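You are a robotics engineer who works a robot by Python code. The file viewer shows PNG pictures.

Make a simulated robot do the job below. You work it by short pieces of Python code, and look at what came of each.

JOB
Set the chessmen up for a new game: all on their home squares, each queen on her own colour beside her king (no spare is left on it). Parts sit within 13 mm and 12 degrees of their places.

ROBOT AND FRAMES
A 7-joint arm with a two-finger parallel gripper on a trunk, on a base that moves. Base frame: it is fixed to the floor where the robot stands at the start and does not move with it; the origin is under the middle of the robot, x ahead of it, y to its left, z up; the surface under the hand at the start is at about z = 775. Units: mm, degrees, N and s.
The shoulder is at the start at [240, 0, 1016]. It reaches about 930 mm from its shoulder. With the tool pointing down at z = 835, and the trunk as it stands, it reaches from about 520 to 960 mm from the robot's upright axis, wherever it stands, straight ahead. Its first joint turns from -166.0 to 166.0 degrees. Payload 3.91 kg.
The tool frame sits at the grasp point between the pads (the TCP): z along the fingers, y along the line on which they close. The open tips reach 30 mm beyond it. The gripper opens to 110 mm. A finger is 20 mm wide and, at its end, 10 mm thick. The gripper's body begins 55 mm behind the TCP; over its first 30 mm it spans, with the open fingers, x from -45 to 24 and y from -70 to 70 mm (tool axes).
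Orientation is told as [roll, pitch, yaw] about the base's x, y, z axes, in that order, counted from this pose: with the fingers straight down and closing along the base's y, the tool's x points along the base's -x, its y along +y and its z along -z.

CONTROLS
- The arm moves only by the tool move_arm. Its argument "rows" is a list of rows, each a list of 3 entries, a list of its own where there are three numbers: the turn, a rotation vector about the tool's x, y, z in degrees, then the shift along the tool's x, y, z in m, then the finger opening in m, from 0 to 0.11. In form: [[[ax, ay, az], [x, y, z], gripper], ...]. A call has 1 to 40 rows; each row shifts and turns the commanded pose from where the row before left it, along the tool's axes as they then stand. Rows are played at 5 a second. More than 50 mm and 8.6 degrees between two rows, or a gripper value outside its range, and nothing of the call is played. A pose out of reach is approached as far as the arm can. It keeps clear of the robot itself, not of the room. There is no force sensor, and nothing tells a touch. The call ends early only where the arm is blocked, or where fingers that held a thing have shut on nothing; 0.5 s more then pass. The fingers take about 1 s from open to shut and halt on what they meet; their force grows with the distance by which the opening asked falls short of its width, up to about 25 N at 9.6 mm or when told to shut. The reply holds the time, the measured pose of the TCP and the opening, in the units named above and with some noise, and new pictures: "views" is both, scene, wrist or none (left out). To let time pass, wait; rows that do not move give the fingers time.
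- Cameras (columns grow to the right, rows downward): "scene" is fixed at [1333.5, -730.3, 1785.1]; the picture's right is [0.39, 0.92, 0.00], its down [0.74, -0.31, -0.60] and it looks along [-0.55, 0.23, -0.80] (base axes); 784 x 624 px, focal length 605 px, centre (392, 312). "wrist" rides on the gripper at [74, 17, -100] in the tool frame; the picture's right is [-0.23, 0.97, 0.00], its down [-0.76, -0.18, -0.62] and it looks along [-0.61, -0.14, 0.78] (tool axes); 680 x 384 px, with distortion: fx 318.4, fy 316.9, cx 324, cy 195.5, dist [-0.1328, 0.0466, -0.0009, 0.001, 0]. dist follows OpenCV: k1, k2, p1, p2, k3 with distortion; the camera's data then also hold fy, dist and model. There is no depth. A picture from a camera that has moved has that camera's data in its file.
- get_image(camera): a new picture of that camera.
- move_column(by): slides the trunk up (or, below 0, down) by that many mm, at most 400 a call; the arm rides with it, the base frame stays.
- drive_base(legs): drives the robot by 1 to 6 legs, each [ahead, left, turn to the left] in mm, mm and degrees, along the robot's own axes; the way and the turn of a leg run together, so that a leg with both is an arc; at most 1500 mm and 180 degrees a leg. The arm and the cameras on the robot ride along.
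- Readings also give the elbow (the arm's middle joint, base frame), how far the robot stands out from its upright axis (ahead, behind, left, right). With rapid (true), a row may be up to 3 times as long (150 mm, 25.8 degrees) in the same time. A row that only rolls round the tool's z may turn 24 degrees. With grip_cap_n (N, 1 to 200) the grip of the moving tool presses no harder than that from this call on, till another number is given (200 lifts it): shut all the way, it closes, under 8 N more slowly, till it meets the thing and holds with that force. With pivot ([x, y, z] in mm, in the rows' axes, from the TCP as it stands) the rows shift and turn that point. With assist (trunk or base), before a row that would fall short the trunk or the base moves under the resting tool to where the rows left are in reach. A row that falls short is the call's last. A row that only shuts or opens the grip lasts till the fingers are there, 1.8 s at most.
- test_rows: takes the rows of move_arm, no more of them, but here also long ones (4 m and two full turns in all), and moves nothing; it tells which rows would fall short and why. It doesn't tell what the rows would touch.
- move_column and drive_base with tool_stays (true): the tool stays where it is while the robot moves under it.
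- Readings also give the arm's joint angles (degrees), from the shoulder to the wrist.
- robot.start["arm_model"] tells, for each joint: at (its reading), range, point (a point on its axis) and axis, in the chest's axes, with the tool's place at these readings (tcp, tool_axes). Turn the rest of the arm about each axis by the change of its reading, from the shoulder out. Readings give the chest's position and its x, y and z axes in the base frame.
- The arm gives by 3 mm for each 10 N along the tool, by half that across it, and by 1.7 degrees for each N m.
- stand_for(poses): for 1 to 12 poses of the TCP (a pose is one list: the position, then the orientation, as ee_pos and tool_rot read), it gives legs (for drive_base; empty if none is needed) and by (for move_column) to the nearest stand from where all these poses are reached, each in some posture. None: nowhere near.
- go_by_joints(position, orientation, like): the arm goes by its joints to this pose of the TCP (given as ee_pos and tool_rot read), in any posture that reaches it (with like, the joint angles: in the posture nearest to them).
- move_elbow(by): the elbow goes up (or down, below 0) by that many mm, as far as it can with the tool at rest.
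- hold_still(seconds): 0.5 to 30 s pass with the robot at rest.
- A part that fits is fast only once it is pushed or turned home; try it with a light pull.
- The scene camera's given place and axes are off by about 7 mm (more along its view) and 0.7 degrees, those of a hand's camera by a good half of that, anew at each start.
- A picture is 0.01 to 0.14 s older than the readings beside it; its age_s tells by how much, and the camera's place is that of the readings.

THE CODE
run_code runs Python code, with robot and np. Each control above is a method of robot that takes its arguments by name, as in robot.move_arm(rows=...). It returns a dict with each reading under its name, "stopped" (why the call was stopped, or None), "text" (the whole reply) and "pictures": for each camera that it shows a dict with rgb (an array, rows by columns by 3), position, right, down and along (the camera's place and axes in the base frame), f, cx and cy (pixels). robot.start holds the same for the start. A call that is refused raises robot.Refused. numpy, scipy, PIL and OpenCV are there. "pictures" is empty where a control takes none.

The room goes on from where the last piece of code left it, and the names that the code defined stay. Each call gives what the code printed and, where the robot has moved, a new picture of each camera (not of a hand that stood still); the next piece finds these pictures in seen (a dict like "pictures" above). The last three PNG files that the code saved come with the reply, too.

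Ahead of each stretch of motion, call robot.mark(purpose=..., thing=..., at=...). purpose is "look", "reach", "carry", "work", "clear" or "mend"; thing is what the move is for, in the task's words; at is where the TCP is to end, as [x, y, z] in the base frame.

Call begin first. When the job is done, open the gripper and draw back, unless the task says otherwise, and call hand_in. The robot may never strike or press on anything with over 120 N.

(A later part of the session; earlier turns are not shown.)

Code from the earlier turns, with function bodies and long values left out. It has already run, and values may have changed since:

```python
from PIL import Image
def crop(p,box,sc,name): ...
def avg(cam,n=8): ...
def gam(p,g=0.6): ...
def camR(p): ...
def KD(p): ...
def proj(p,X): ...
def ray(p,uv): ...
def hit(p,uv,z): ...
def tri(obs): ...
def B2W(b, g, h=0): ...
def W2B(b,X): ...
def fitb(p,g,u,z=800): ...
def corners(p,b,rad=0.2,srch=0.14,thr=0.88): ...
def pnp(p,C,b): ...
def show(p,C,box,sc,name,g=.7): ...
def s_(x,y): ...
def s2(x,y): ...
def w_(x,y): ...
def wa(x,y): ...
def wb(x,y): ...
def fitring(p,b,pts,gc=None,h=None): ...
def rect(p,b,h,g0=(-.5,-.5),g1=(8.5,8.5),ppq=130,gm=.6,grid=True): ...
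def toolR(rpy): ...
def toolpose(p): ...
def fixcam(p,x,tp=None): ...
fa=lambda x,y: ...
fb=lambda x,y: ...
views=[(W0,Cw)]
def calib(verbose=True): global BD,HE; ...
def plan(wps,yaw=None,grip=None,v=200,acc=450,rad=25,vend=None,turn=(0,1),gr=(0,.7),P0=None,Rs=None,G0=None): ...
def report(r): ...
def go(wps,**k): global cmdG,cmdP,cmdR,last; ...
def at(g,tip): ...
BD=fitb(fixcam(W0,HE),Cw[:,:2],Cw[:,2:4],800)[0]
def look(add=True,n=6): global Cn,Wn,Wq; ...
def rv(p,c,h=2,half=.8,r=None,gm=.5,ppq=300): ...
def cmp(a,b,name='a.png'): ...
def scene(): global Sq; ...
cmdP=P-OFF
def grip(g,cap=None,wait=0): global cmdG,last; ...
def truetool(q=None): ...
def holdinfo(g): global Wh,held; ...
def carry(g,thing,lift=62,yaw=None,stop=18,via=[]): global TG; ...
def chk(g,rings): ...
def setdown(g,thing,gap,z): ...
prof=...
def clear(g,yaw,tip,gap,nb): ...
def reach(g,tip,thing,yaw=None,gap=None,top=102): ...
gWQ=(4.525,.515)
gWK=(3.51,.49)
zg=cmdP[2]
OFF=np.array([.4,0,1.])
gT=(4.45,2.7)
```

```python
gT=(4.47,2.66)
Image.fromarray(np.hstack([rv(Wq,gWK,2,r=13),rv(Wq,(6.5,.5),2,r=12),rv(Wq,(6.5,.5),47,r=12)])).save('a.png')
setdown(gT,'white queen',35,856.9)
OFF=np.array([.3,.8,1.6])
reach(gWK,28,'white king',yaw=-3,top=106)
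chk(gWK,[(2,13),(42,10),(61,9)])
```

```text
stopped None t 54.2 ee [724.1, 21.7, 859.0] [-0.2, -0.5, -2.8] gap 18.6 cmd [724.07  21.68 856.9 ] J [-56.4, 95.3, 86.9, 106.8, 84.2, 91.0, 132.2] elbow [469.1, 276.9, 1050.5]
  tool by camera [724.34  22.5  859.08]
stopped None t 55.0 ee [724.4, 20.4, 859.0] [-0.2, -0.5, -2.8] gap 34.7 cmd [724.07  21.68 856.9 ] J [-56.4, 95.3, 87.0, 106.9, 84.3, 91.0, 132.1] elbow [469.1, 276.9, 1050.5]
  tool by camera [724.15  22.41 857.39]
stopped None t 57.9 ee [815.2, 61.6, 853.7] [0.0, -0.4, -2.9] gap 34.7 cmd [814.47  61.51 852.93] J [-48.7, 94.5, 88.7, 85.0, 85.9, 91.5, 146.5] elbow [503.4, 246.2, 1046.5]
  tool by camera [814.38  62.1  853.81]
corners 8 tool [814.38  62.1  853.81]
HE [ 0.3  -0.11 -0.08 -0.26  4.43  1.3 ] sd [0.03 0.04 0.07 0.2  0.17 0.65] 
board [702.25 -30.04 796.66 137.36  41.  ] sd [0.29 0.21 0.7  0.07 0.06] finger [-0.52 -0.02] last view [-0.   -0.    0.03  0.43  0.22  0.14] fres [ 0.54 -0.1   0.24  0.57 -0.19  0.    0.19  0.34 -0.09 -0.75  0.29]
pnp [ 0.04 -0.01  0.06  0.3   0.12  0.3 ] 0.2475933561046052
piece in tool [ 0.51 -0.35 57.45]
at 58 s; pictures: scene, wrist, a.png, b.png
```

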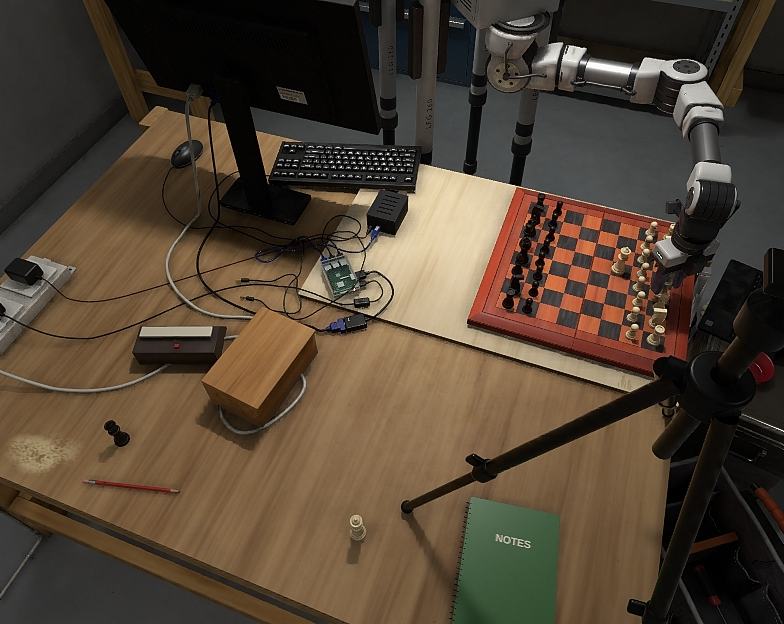

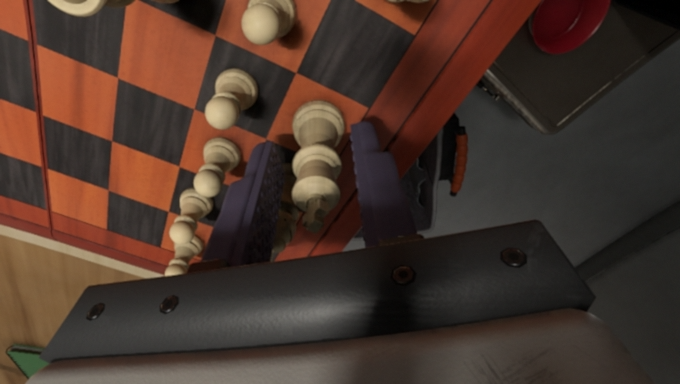

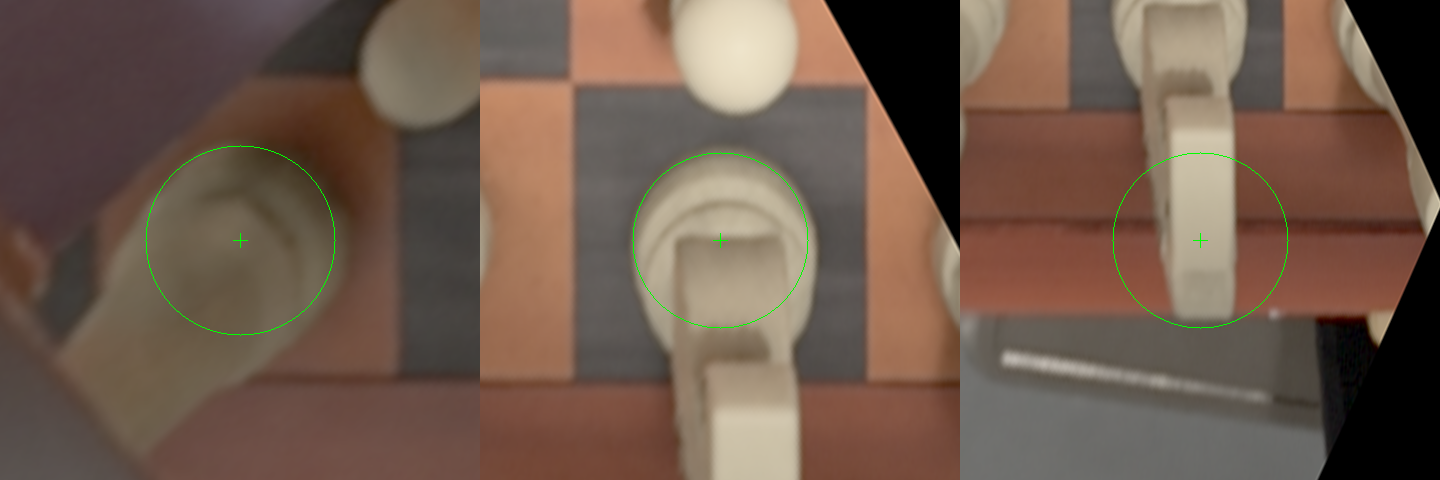

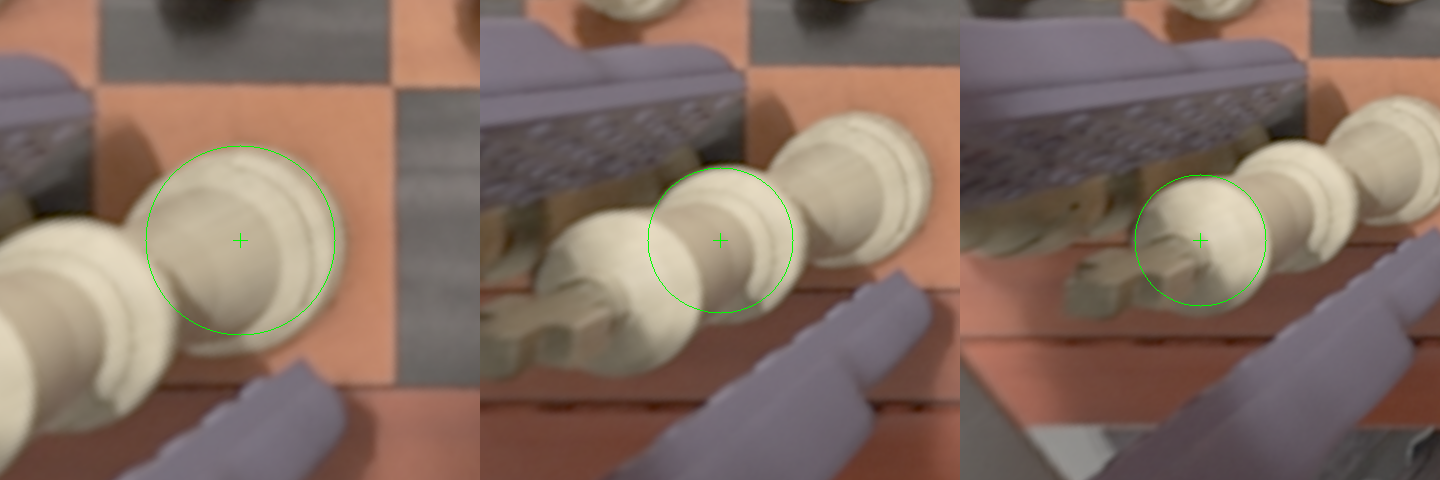

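```python
gWK=(3.53,.475)
grip(0,20,2)
assert 16<last['finger_gap']<22
look(False);holdinfo(gWK);held[1]=0;zg=cmdP[2];print(zg,last['ee_pos'])
OFF=np.array([.3,.7,1.2])
carry((4.5,.5),'white king',lift=30,stop=12)
```

```text
stopped None t 59.5 ee [815.2, 61.5, 853.8] [0.0, -0.4, -2.9] gap 18.3 cmd [814.47  61.51 852.93] J [-48.7, 94.6, 88.7, 85.0, 85.9, 91.5, 146.5] elbow [503.4, 246.2, 1046.5]
  tool by camera [814.4   62.01 853.93]
corners 9 tool [814.4   62.01 853.93]
pnp [ 0.15 -0.04  0.05  0.19 -0.11  0.54] 0.22053615190820267
base of piece in tool [ 0.72  0.66 57.79] true-cmd [0.21 0.72 1.51]
852.9345746858152 [815.2, 61.5, 853.8]
stopped None t 61.4 ee [785.7, 87.2, 866.5] [0.0, -0.3, -2.9] gap 18.3 cmd [784.79  88.67 865.25] J [-55.1, 95.5, 87.3, 91.4, 84.7, 92.3, 146.3] elbow [471.8, 274.5, 1053.1]
  tool by camera [784.52  89.31 866.89]
corners 11 tool [784.52  89.31 866.89]
HE [ 0.29 -0.11 -0.09 -0.26  4.41  1.31] sd [0.03 0.04 0.07 0.2  0.16 0.65] 
board [702.28 -30.   796.62 137.37  41.01] sd [0.26 0.21 0.69 0.07 0.05] finger [-0.52 -0.03] last view [ 0.01  0.    0.   -0.01 -0.24 -0.12] fres [ 0.52 -0.12  0.22  0.55 -0.18  0.01  0.18  0.33 -0.08 -0.74  0.29]
pnp [ 0.05 -0.04  0.01 -0.13 -0.4  -0.14] 0.18996560175361885
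base now [[4.5  0.51]] height 12.375832322339647 true-cmd [-0.33  0.33  1.54]
at 61 s; pictures: scene, wrist, a.png
```

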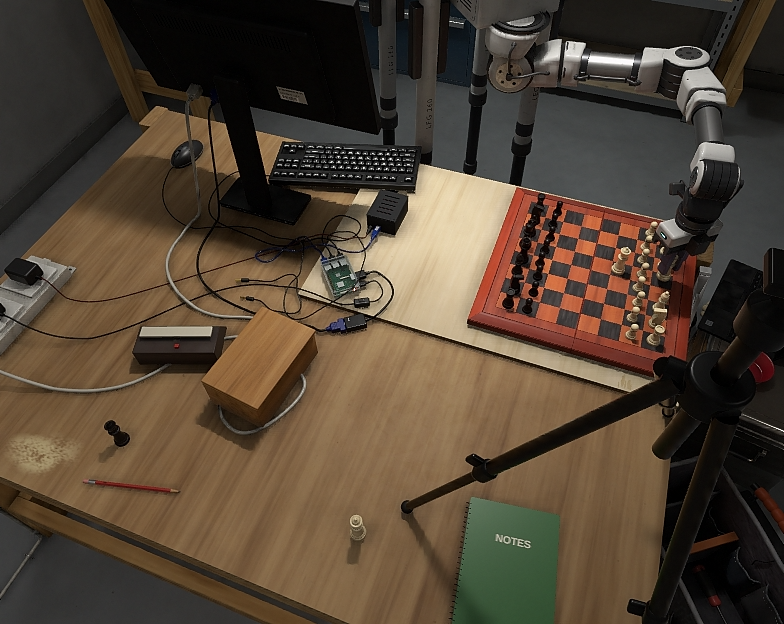

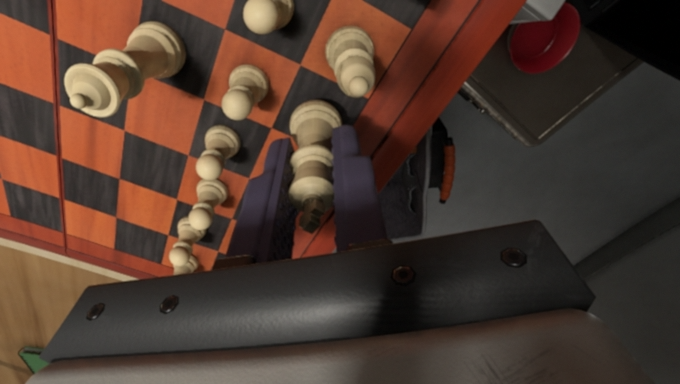

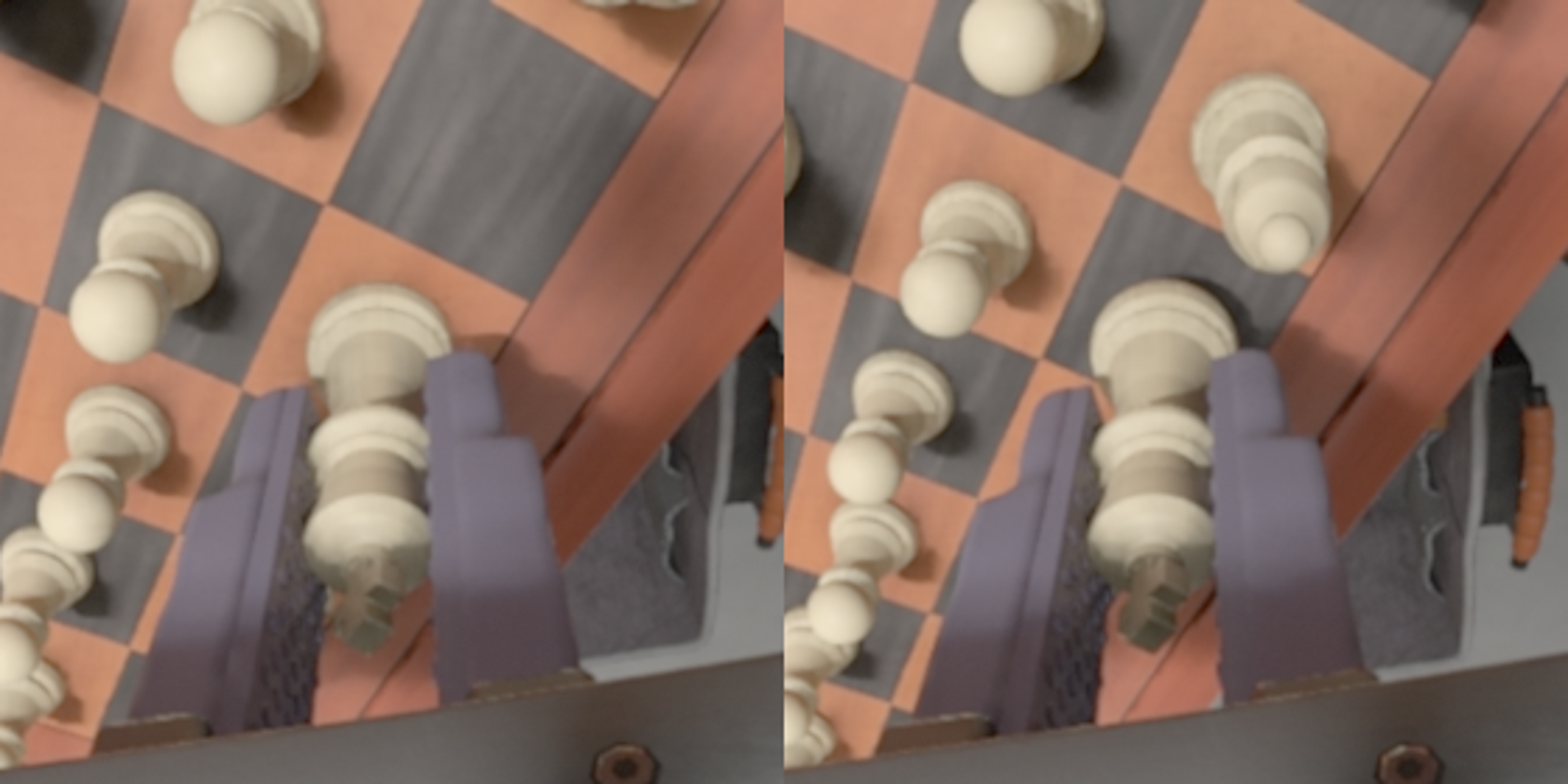

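```python
Image.fromarray(np.hstack([rv(Wq,gT,2,r=13),rv(Wq,gT,42,r=10),rv(Wq,gT,61,r=10)])).save('a.png')
c=W2B(BD,hit(Wq,[(93,89)],BD[2]+61))[0];print('queen crown at',c)
assert np.linalg.norm(c-gT)*41<3
setdown((4.5,.5),'white king',33,853.1)
OFF=np.array([.4,1.2,1.6])
reach(gT,32,'white queen',yaw=-3,top=108)
chk(gT,[(2,13),(42,10),(61,10)])
```

```text
queen crown at [4.47 2.68]
stopped None t 62.5 ee [784.7, 88.6, 855.4] [0.1, -0.4, -2.9] gap 18.3 cmd [784.79  88.67 853.1 ] J [-55.2, 94.7, 88.2, 91.6, 85.5, 91.4, 146.3] elbow [473.9, 272.5, 1044.1]
  tool by camera [785.79  87.67 854.68]
stopped None t 63.3 ee [784.7, 88.6, 855.3] [0.1, -0.4, -2.9] gap 33.4 cmd [784.79  88.67 853.1 ] J [-55.2, 94.7, 88.2, 91.6, 85.5, 91.4, 146.3] elbow [473.9, 272.5, 1044.1]
  tool by camera [785.8   87.66 854.58]
stopped None t 66.2 ee [724.1, 23.1, 857.6] [0.1, -0.3, -2.9] gap 33.4 cmd [724.93  22.28 857.02] J [-56.3, 96.0, 87.5, 106.7, 83.8, 90.5, 132.2] elbow [467.9, 276.3, 1059.3]
  tool by camera [724.43  22.85 859.72]
corners 12 tool [724.43  22.85 859.72]
HE [ 0.29 -0.12 -0.09 -0.25  4.4   1.32] sd [0.03 0.04 0.07 0.2  0.16 0.64] 
board [702.25 -30.   796.68 137.37  41.01] sd [0.26 0.2  0.69 0.07 0.05] finger [-0.52 -0.02] last view [ 0.03 -0.02 -0.01  0.24  0.05 -1.52] fres [ 0.5  -0.13  0.2   0.54 -0.19  0.01  0.18  0.32 -0.09 -0.75  0.27]
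pnp [ 0.05 -0.07  0.    0.07 -0.09 -1.57] 0.13982369780045897
piece in tool [-0.36  0.51 61.53]
at 66 s; pictures: scene, wrist, a.png, b.png
```

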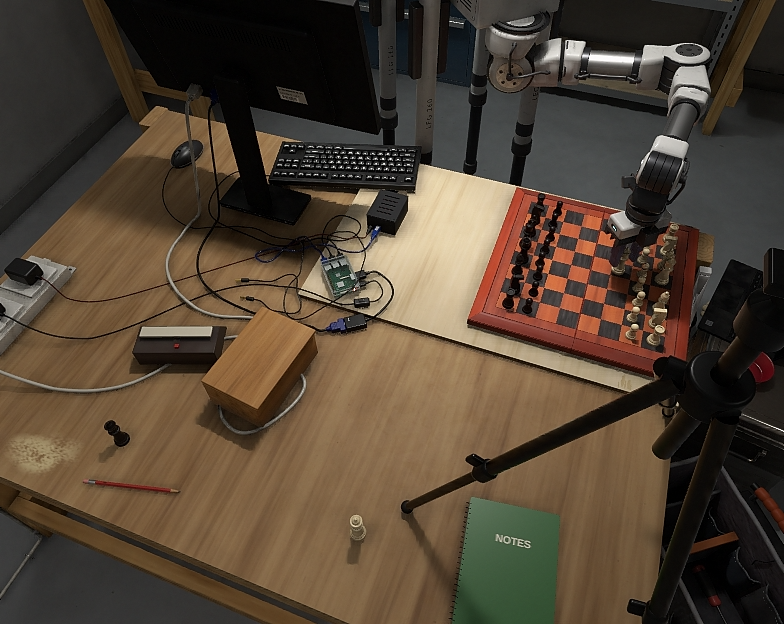

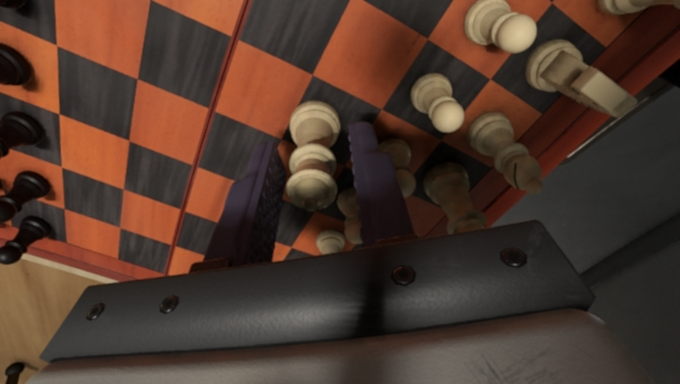

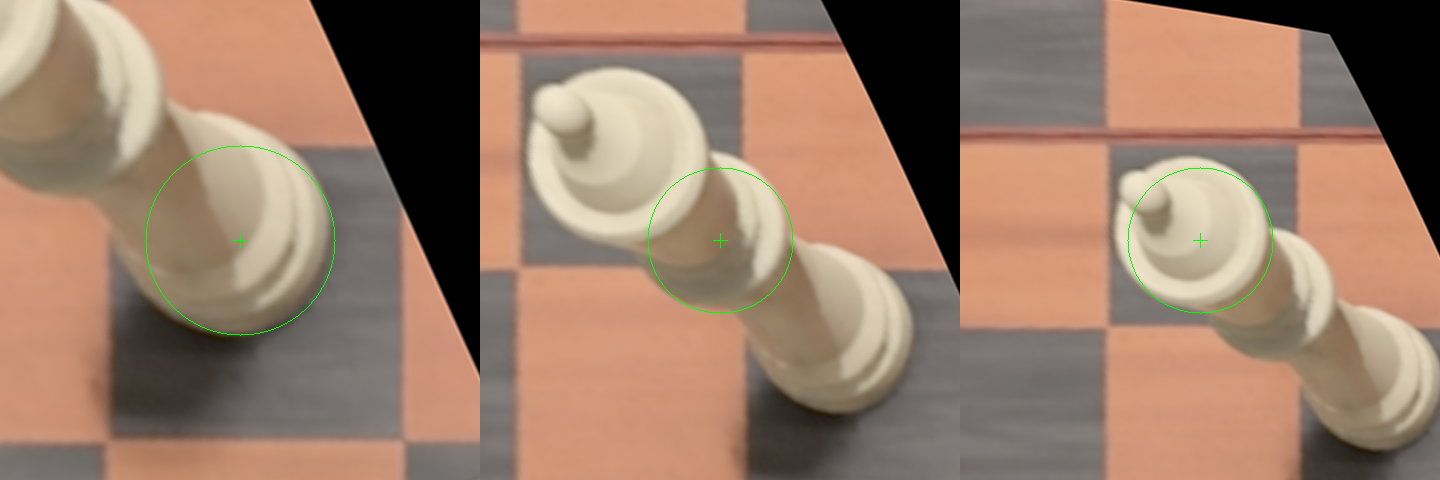

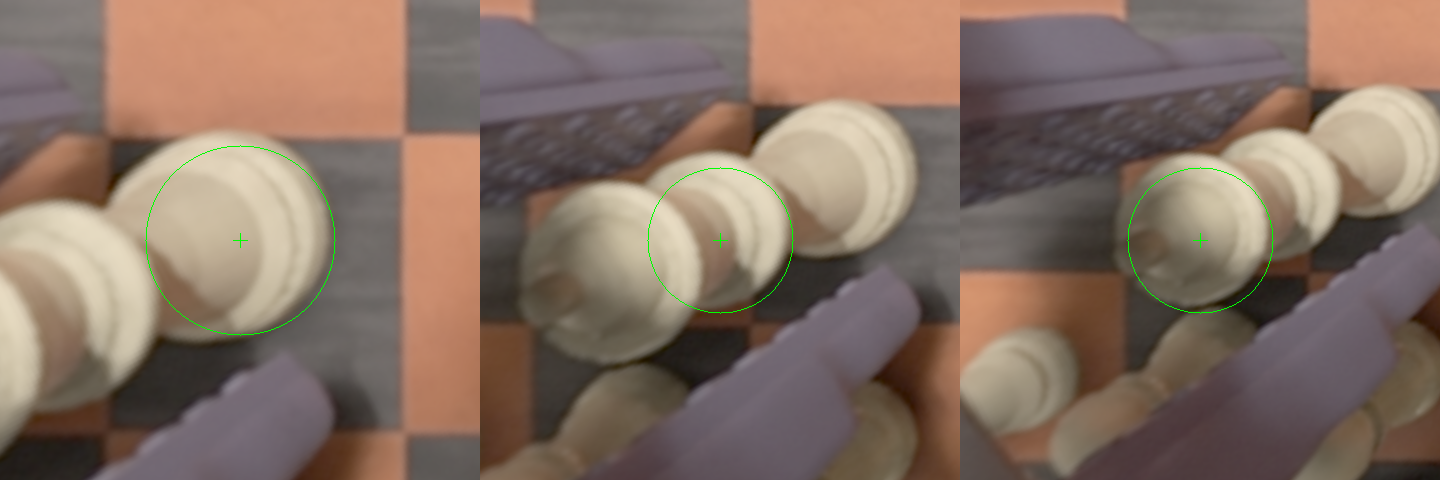

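```python
gT=(4.44,2.69)
grip(0,20,2)
assert 16<last['finger_gap']<22
look(False);holdinfo(gT);held[1]=0;zg=cmdP[2];print(zg,last['ee_pos'])
OFF=np.array([.2,.6,1.3])
carry((3.5,.5),'white queen',lift=66,stop=8)
```

```text
stopped None t 67.8 ee [724.1, 23.0, 857.6] [0.1, -0.3, -2.9] gap 18.9 cmd [724.93  22.28 857.02] J [-56.3, 96.0, 87.5, 106.7, 83.8, 90.5, 132.2] elbow [467.9, 276.3, 1059.3]
  tool by camera [724.46  22.72 859.74]
corners 11 tool [724.46  22.72 859.74]
pnp [ 0.04 -0.01 -0.01  0.23  0.06 -1.51] 0.09950278932548438
base of piece in tool [-0.48 -1.2  61.54] true-cmd [-0.23  0.55  1.21]
857.0211269455724 [724.1, 23.0, 857.6]
stopped None t 70.6 ee [813.6, 59.9, 867.1] [0.1, -0.5, -2.8] gap 18.9 cmd [813.86  61.14 864.93] J [-48.7, 95.9, 88.3, 85.0, 84.5, 91.9, 146.4] elbow [503.0, 245.3, 1055.0]
  tool by camera [812.98  61.07 865.44]
corners 9 tool [812.98  61.07 865.44]
HE [ 0.29 -0.12 -0.1  -0.24  4.39  1.32] sd [0.03 0.04 0.07 0.19 0.16 0.64] 
board [702.16 -30.   796.71 137.38  40.99] sd [0.25 0.2  0.69 0.06 0.05] finger [-0.51 -0.02] last view [-0.02 -0.01  0.03  0.74  0.04  0.77] fres [ 0.49 -0.16  0.19  0.53 -0.17  0.05  0.14  0.3  -0.12 -0.79  0.25]
pnp [-0.09  0.03  0.05  0.78  0.23  0.73] 0.07209024113209617
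base now [[3.49 0.51]] height 7.926233167549299 true-cmd [-0.12  0.08  1.25]
at 71 s; pictures: scene, wrist, a.png
```

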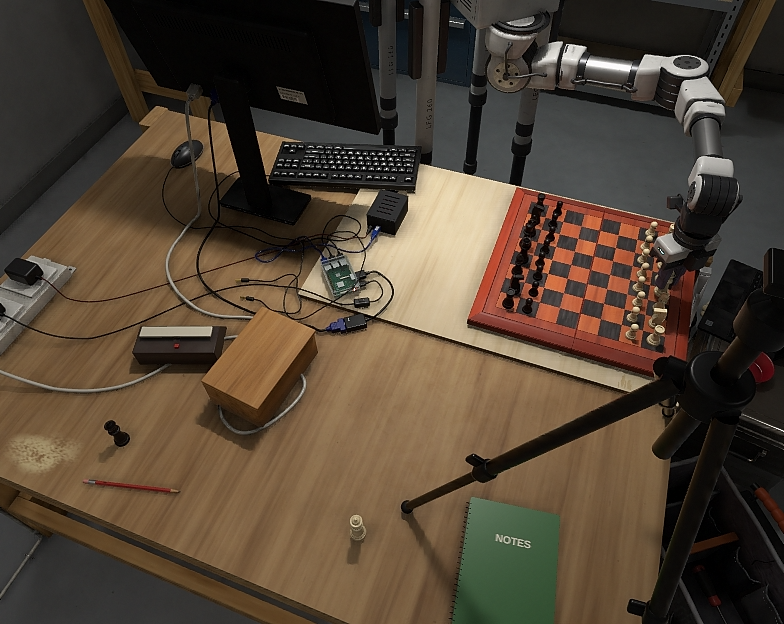

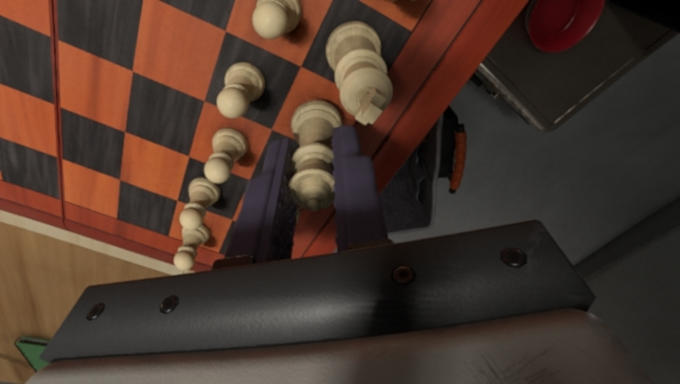

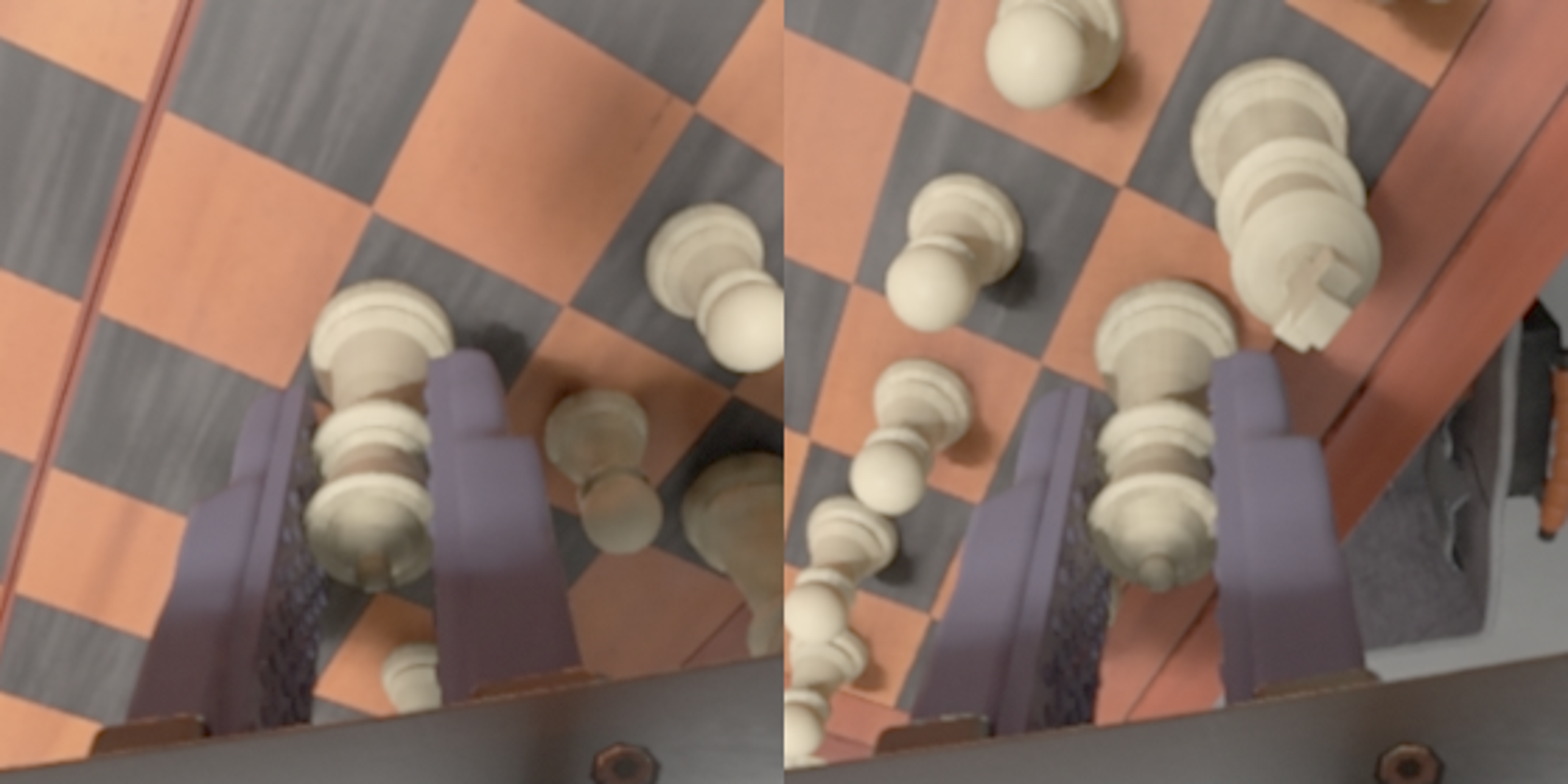

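```python
VQ=[pnp(fixcam(p,HE),C,BD)[0] for p,C in views]
print([ (i,np.round(W2B(BD,truetool(q)[0])[0],1)) for i,q in enumerate(VQ)])
Image.fromarray(rect(VQ[7],BD,2,(-.5,5),(8.5,8.4),160,.55)).save('a.png')
Image.fromarray(np.vstack([np.hstack([rv(VQ[4],(6.5,7.5),2,r=13,gm=.4),rv(VQ[4],(6.5,7.5),47,r=13,gm=.4),rv(VQ[7],(6.5,7.5),47,r=13,gm=.4)]),np.hstack([rv(VQ[2],(1.5,7.5),2,r=13),rv(VQ[2],(1.5,7.5),47,r=13),rv(VQ[9],(1.5,.5),47,r=13)])])).save('b.png')
```

```text
[(0, array([2.3, 8.3])), (1, array([1.3, 5.3])), (2, array([1.3, 5.3])), (3, array([4.5, 7.6])), (4, array([5.8, 5.3])), (5, array([3.5, 7.5])), (6, array([6.7, 4.5])), (7, array([4.5, 6.5])), (8, array([4.5, 3.5])), (9, array([4.5, 1.5])), (10, array([5.5, 2.6])), (11, array([6.5, 0.5])), (12, array([4.6, 0.5])), (13, array([4.5, 2.7])), (14, array([3.5, 0.5])), (15, array([4.5, 0.5])), (16, array([4.5, 2.7])), (17, array([3.5, 0.5]))]
at 71 s; pictures: a.png, b.png
```

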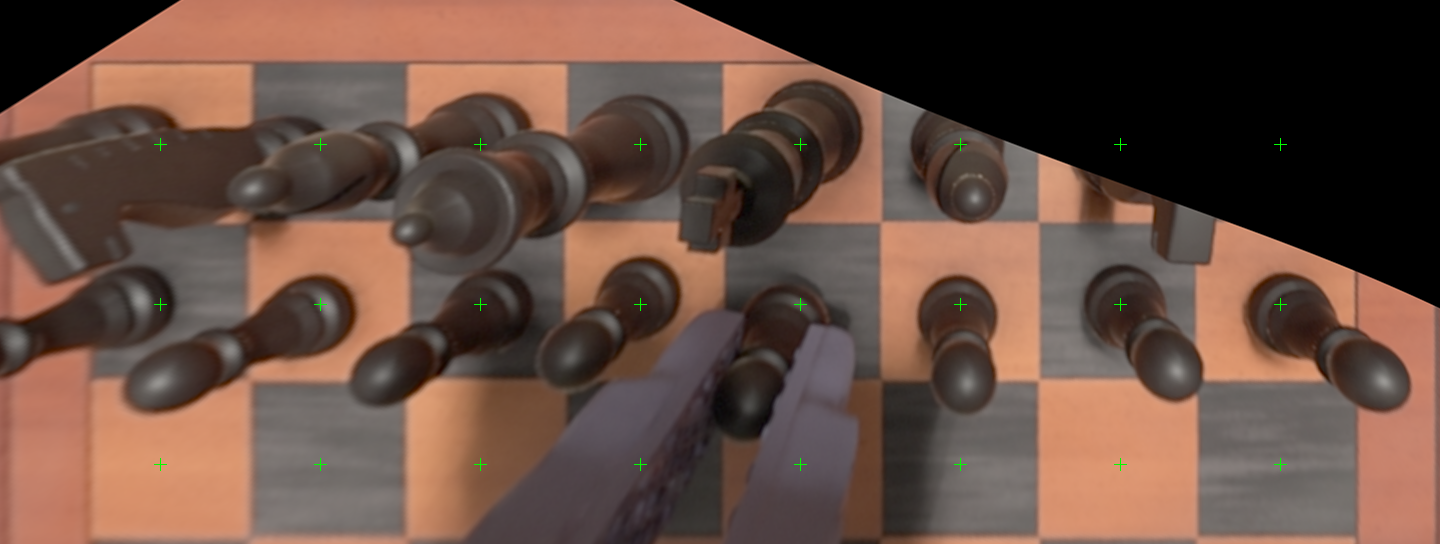

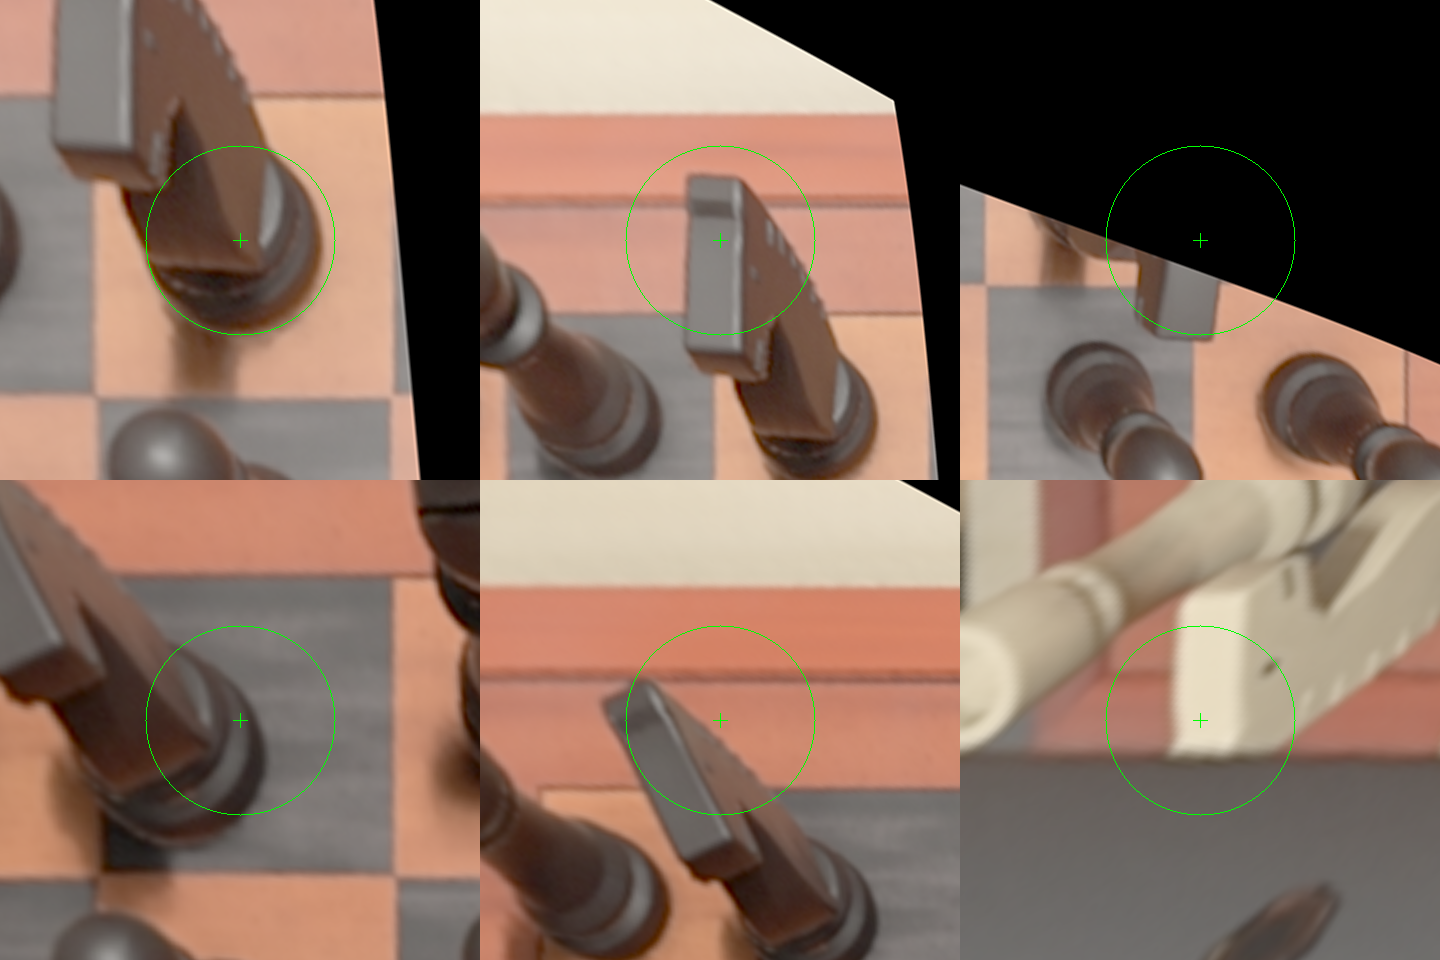

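```python
gB=(1.295,7.40);gR=(.40,7.47)
Image.fromarray(np.vstack([np.hstack([rv(VQ[i],gR,2,r=11.7),rv(VQ[i],gR,45,r=8),rv(VQ[i],gB,2,r=11.7),rv(VQ[i],gB,47,r=11.7)]) for i in (0,1,2)])).resize((1440,1080)).save('b.png')
prof['R']=[(3,12),(20,7),(36,8.5),(45,8.5)]
print(clear(gB,75,25,22,[('R',gR),('B',(2.53,7.53)),('P',(1.48,6.46)),('P',(.35,6.5))]))
print(robot.test_rows(rows=plan([cmdP+[0,0,70],at(gB,108),at(gB,25)],yaw=75,turn=(.2,.8))[0])['text'])
```

```text
[ 5.82 19.21 20.45 24.08]
every row is in reach
at 71 s; pictures: scene, wrist, b.png
```

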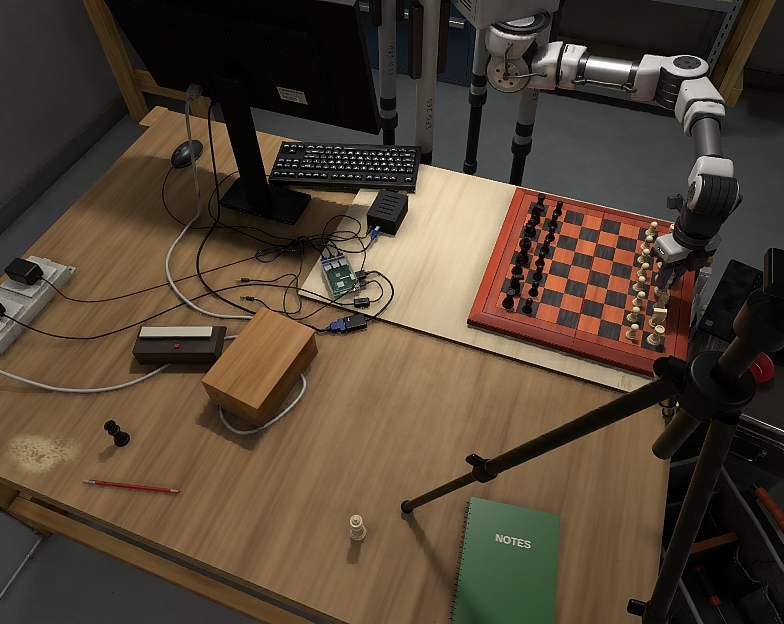

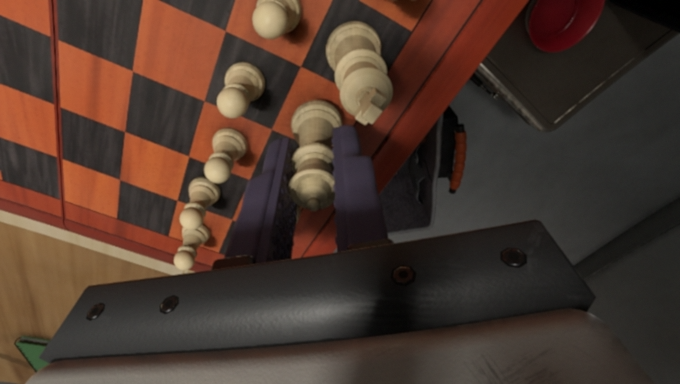

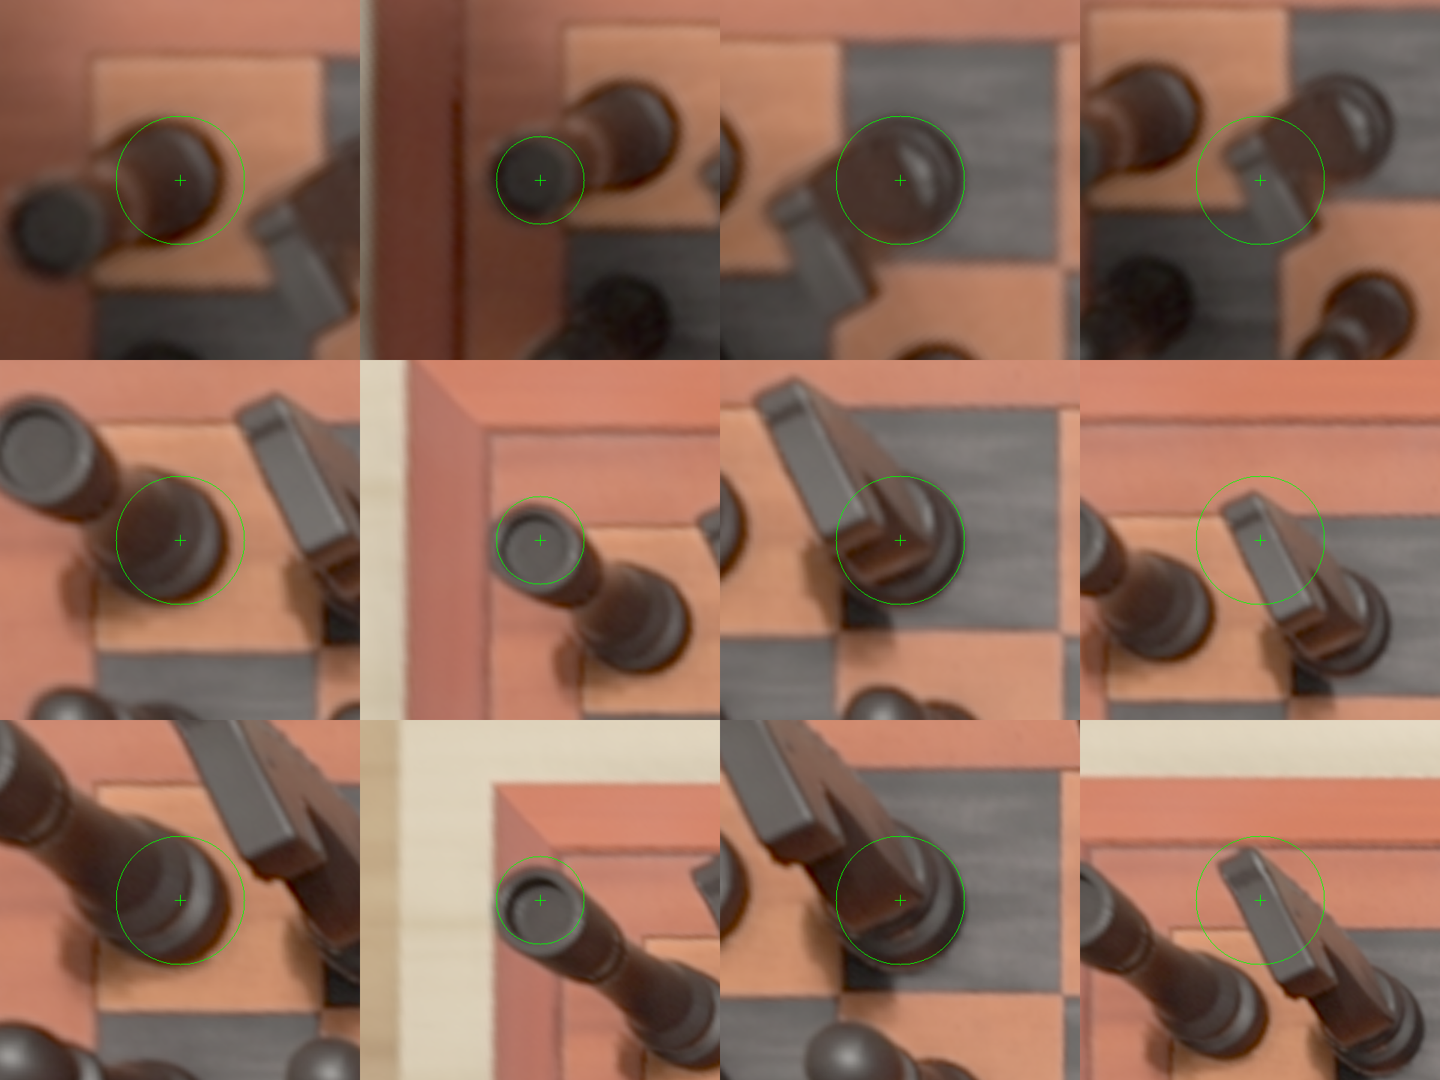

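```python
setdown((3.5,.5),'white queen',31,857.0)
OFF=np.array([1.,-.3,.7]);gB=(1.29,7.405)
robot.mark(purpose='reach',thing='black knight',at=at(gB,22).tolist())
z=BD[2]+30+112;T=at(gB,58)-OFF
go([np.r_[cmdP[:2],z],np.r_[T[:2],z-10],T],yaw=75,grip=25,v=200,acc=250,rad=22,turn=(.17,.92),gr=(.35,.6))
chk(gB,[(2,11.7),(47,11.7)])
```

```text
stopped None t 71.6 ee [814.0, 60.7, 859.7] [0.1, -0.5, -2.8] gap 18.9 cmd [813.86  61.14 857.  ] J [-48.8, 95.4, 88.9, 85.2, 85.0, 91.3, 146.3] elbow [501.6, 245.1, 1050.1]
  tool by camera [814.68  61.06 858.64]
stopped None t 72.4 ee [814.0, 60.7, 859.6] [0.1, -0.5, -2.8] gap 30.9 cmd [813.86  61.14 857.  ] J [-48.8, 95.4, 88.9, 85.2, 85.0, 91.3, 146.3] elbow [501.6, 245.1, 1050.1]
  tool by camera [814.77  61.05 858.54]
stopped None t 76.7 ee [690.1, -208.0, 884.2] [-0.2, -0.3, 74.7] gap 24.7 cmd [ 688.39 -207.62  884.01] J [-27.5, 106.0, 91.8, 103.5, 75.1, 84.8, 30.2] elbow [560.7, 128.9, 1113.9]
  tool by camera [ 689.51 -209.18  884.79]
corners 1 tool [ 689.51 -209.18  884.79]
pnp [-0.03 -0.02 -0.03  0.79 -0.67 -0.21] 0.0005445486925285756
piece in tool [-1.41  1.74 87.85]
at 77 s; pictures: scene, wrist, b.png
```

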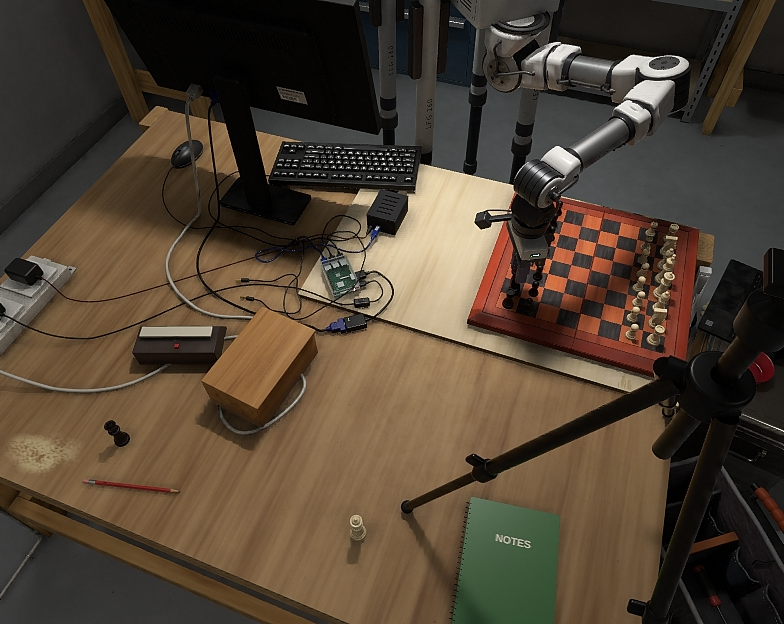

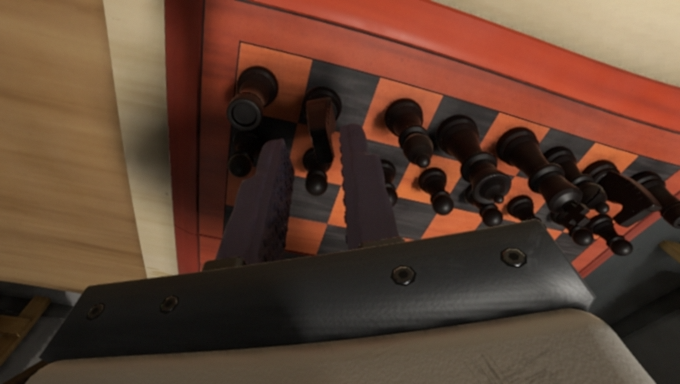

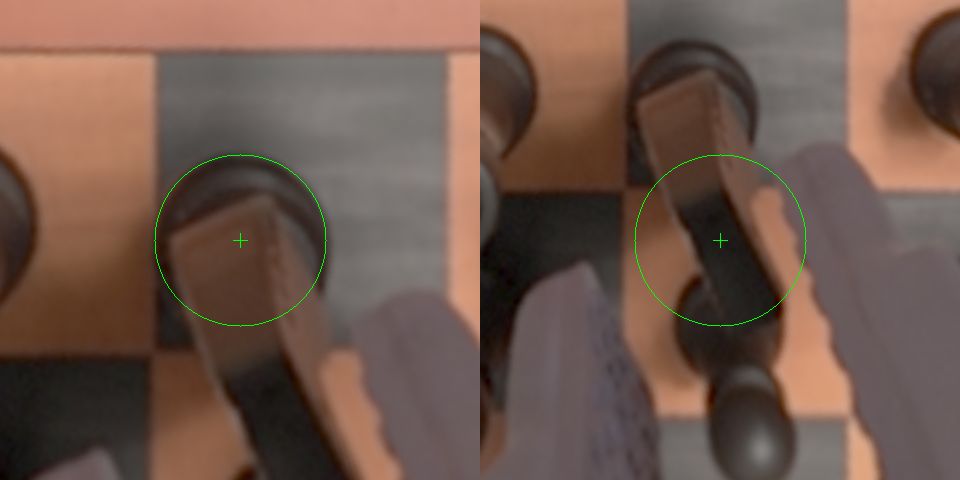

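```python
P,R=truetool();d=at(gB,22)-P;print(d)
robot.mark(purpose='reach',thing='black knight',at=(cmdP+d).tolist())
go([cmdP+d],v=80,acc=220)
chk(gB,[(2,11.7),(47,11.7)]);pre=Wn
P,R=truetool();e=R.T@(B2W(BD,gB)[0]-P)
assert abs(e[1])<3
grip(0,20,2)
look(False);cmp(pre,Wn);holdinfo(gB);zg=cmdP[2]
```

```text
[ -0.98   2.   -35.85]
stopped None t 78.1 ee [687.4, -206.5, 849.7] [-0.2, -0.3, 74.7] gap 24.7 cmd [ 687.41 -205.62  848.16] J [-27.5, 103.6, 94.9, 104.9, 78.3, 82.1, 29.3] elbow [568.4, 130.5, 1098.6]
  tool by camera [ 688.92 -206.84  850.63]
corners 0 tool [ 688.92 -206.84  850.63]
Traceback (most recent call last):
  File "code19", line 10, in chk
    look();P,R=truetool();print('piece in tool',R.T@(B2W(BD,g)[0]-P))
    ~~~~^^
  File "code10", line 14, in look
    Wq,x,e=pnp(fixcam(Wn,HE),Cn,BD);print('pnp',x,e)
           ~~~^^^^^^^^^^^^^^^^^^^^^
  File "code4", line 47, in pnp
    r=least_squares(lambda x:np.r_[(proj(mk(x),B2W(b,C[:,:2]))-C[:,2:4]).ravel()/.3,x[:3]/1,x[3:]/10],np.zeros(6),loss='soft_l1')
  File "code4", line 47, in <lambda>
    r=least_squares(lambda x:np.r_[(proj(mk(x),B2W(b,C[:,:2]))-C[:,2:4]).ravel()/.3,x[:3]/1,x[3:]/10],np.zeros(6),loss='soft_l1')
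                                                     ~^^^^^^
IndexError: too many indices for array: array is 1-dimensional, but 2 were indexed
at 78 s; pictures: scene, wrist
```

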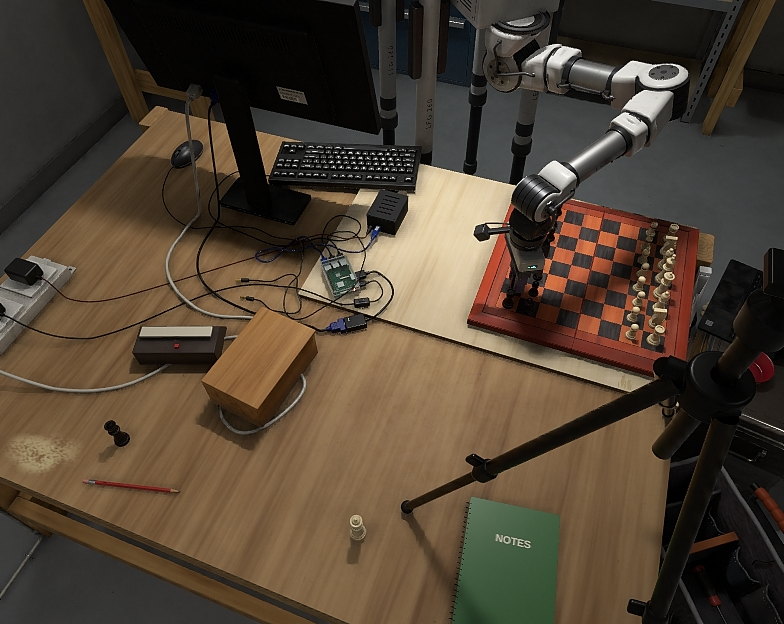

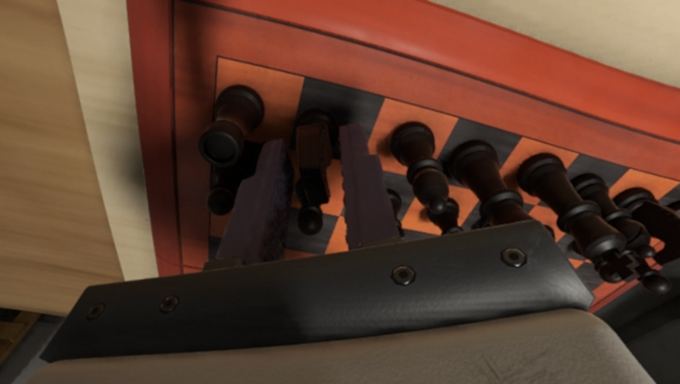

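```python
pre=Wn
grip(0,20,2)
Wn=avg('wrist');Wq=fixcam(Wn,HE);cmp(pre,Wn);holdinfo(gB);zg=cmdP[2]
```

```text
stopped None t 79.4 ee [687.4, -206.4, 849.5] [-0.1, -0.3, 75.1] gap 11.0 cmd [ 687.41 -205.62  848.16] J [-27.5, 103.7, 95.0, 104.9, 78.2, 82.0, 28.8] elbow [568.4, 130.5, 1098.6]
  tool by camera [ 688.69 -207.61  849.28]
base of piece in tool [ 0.29 -0.68 52.57] true-cmd [ 1.28 -2.    1.12]
at 79 s; pictures: scene, wrist, a.png
```

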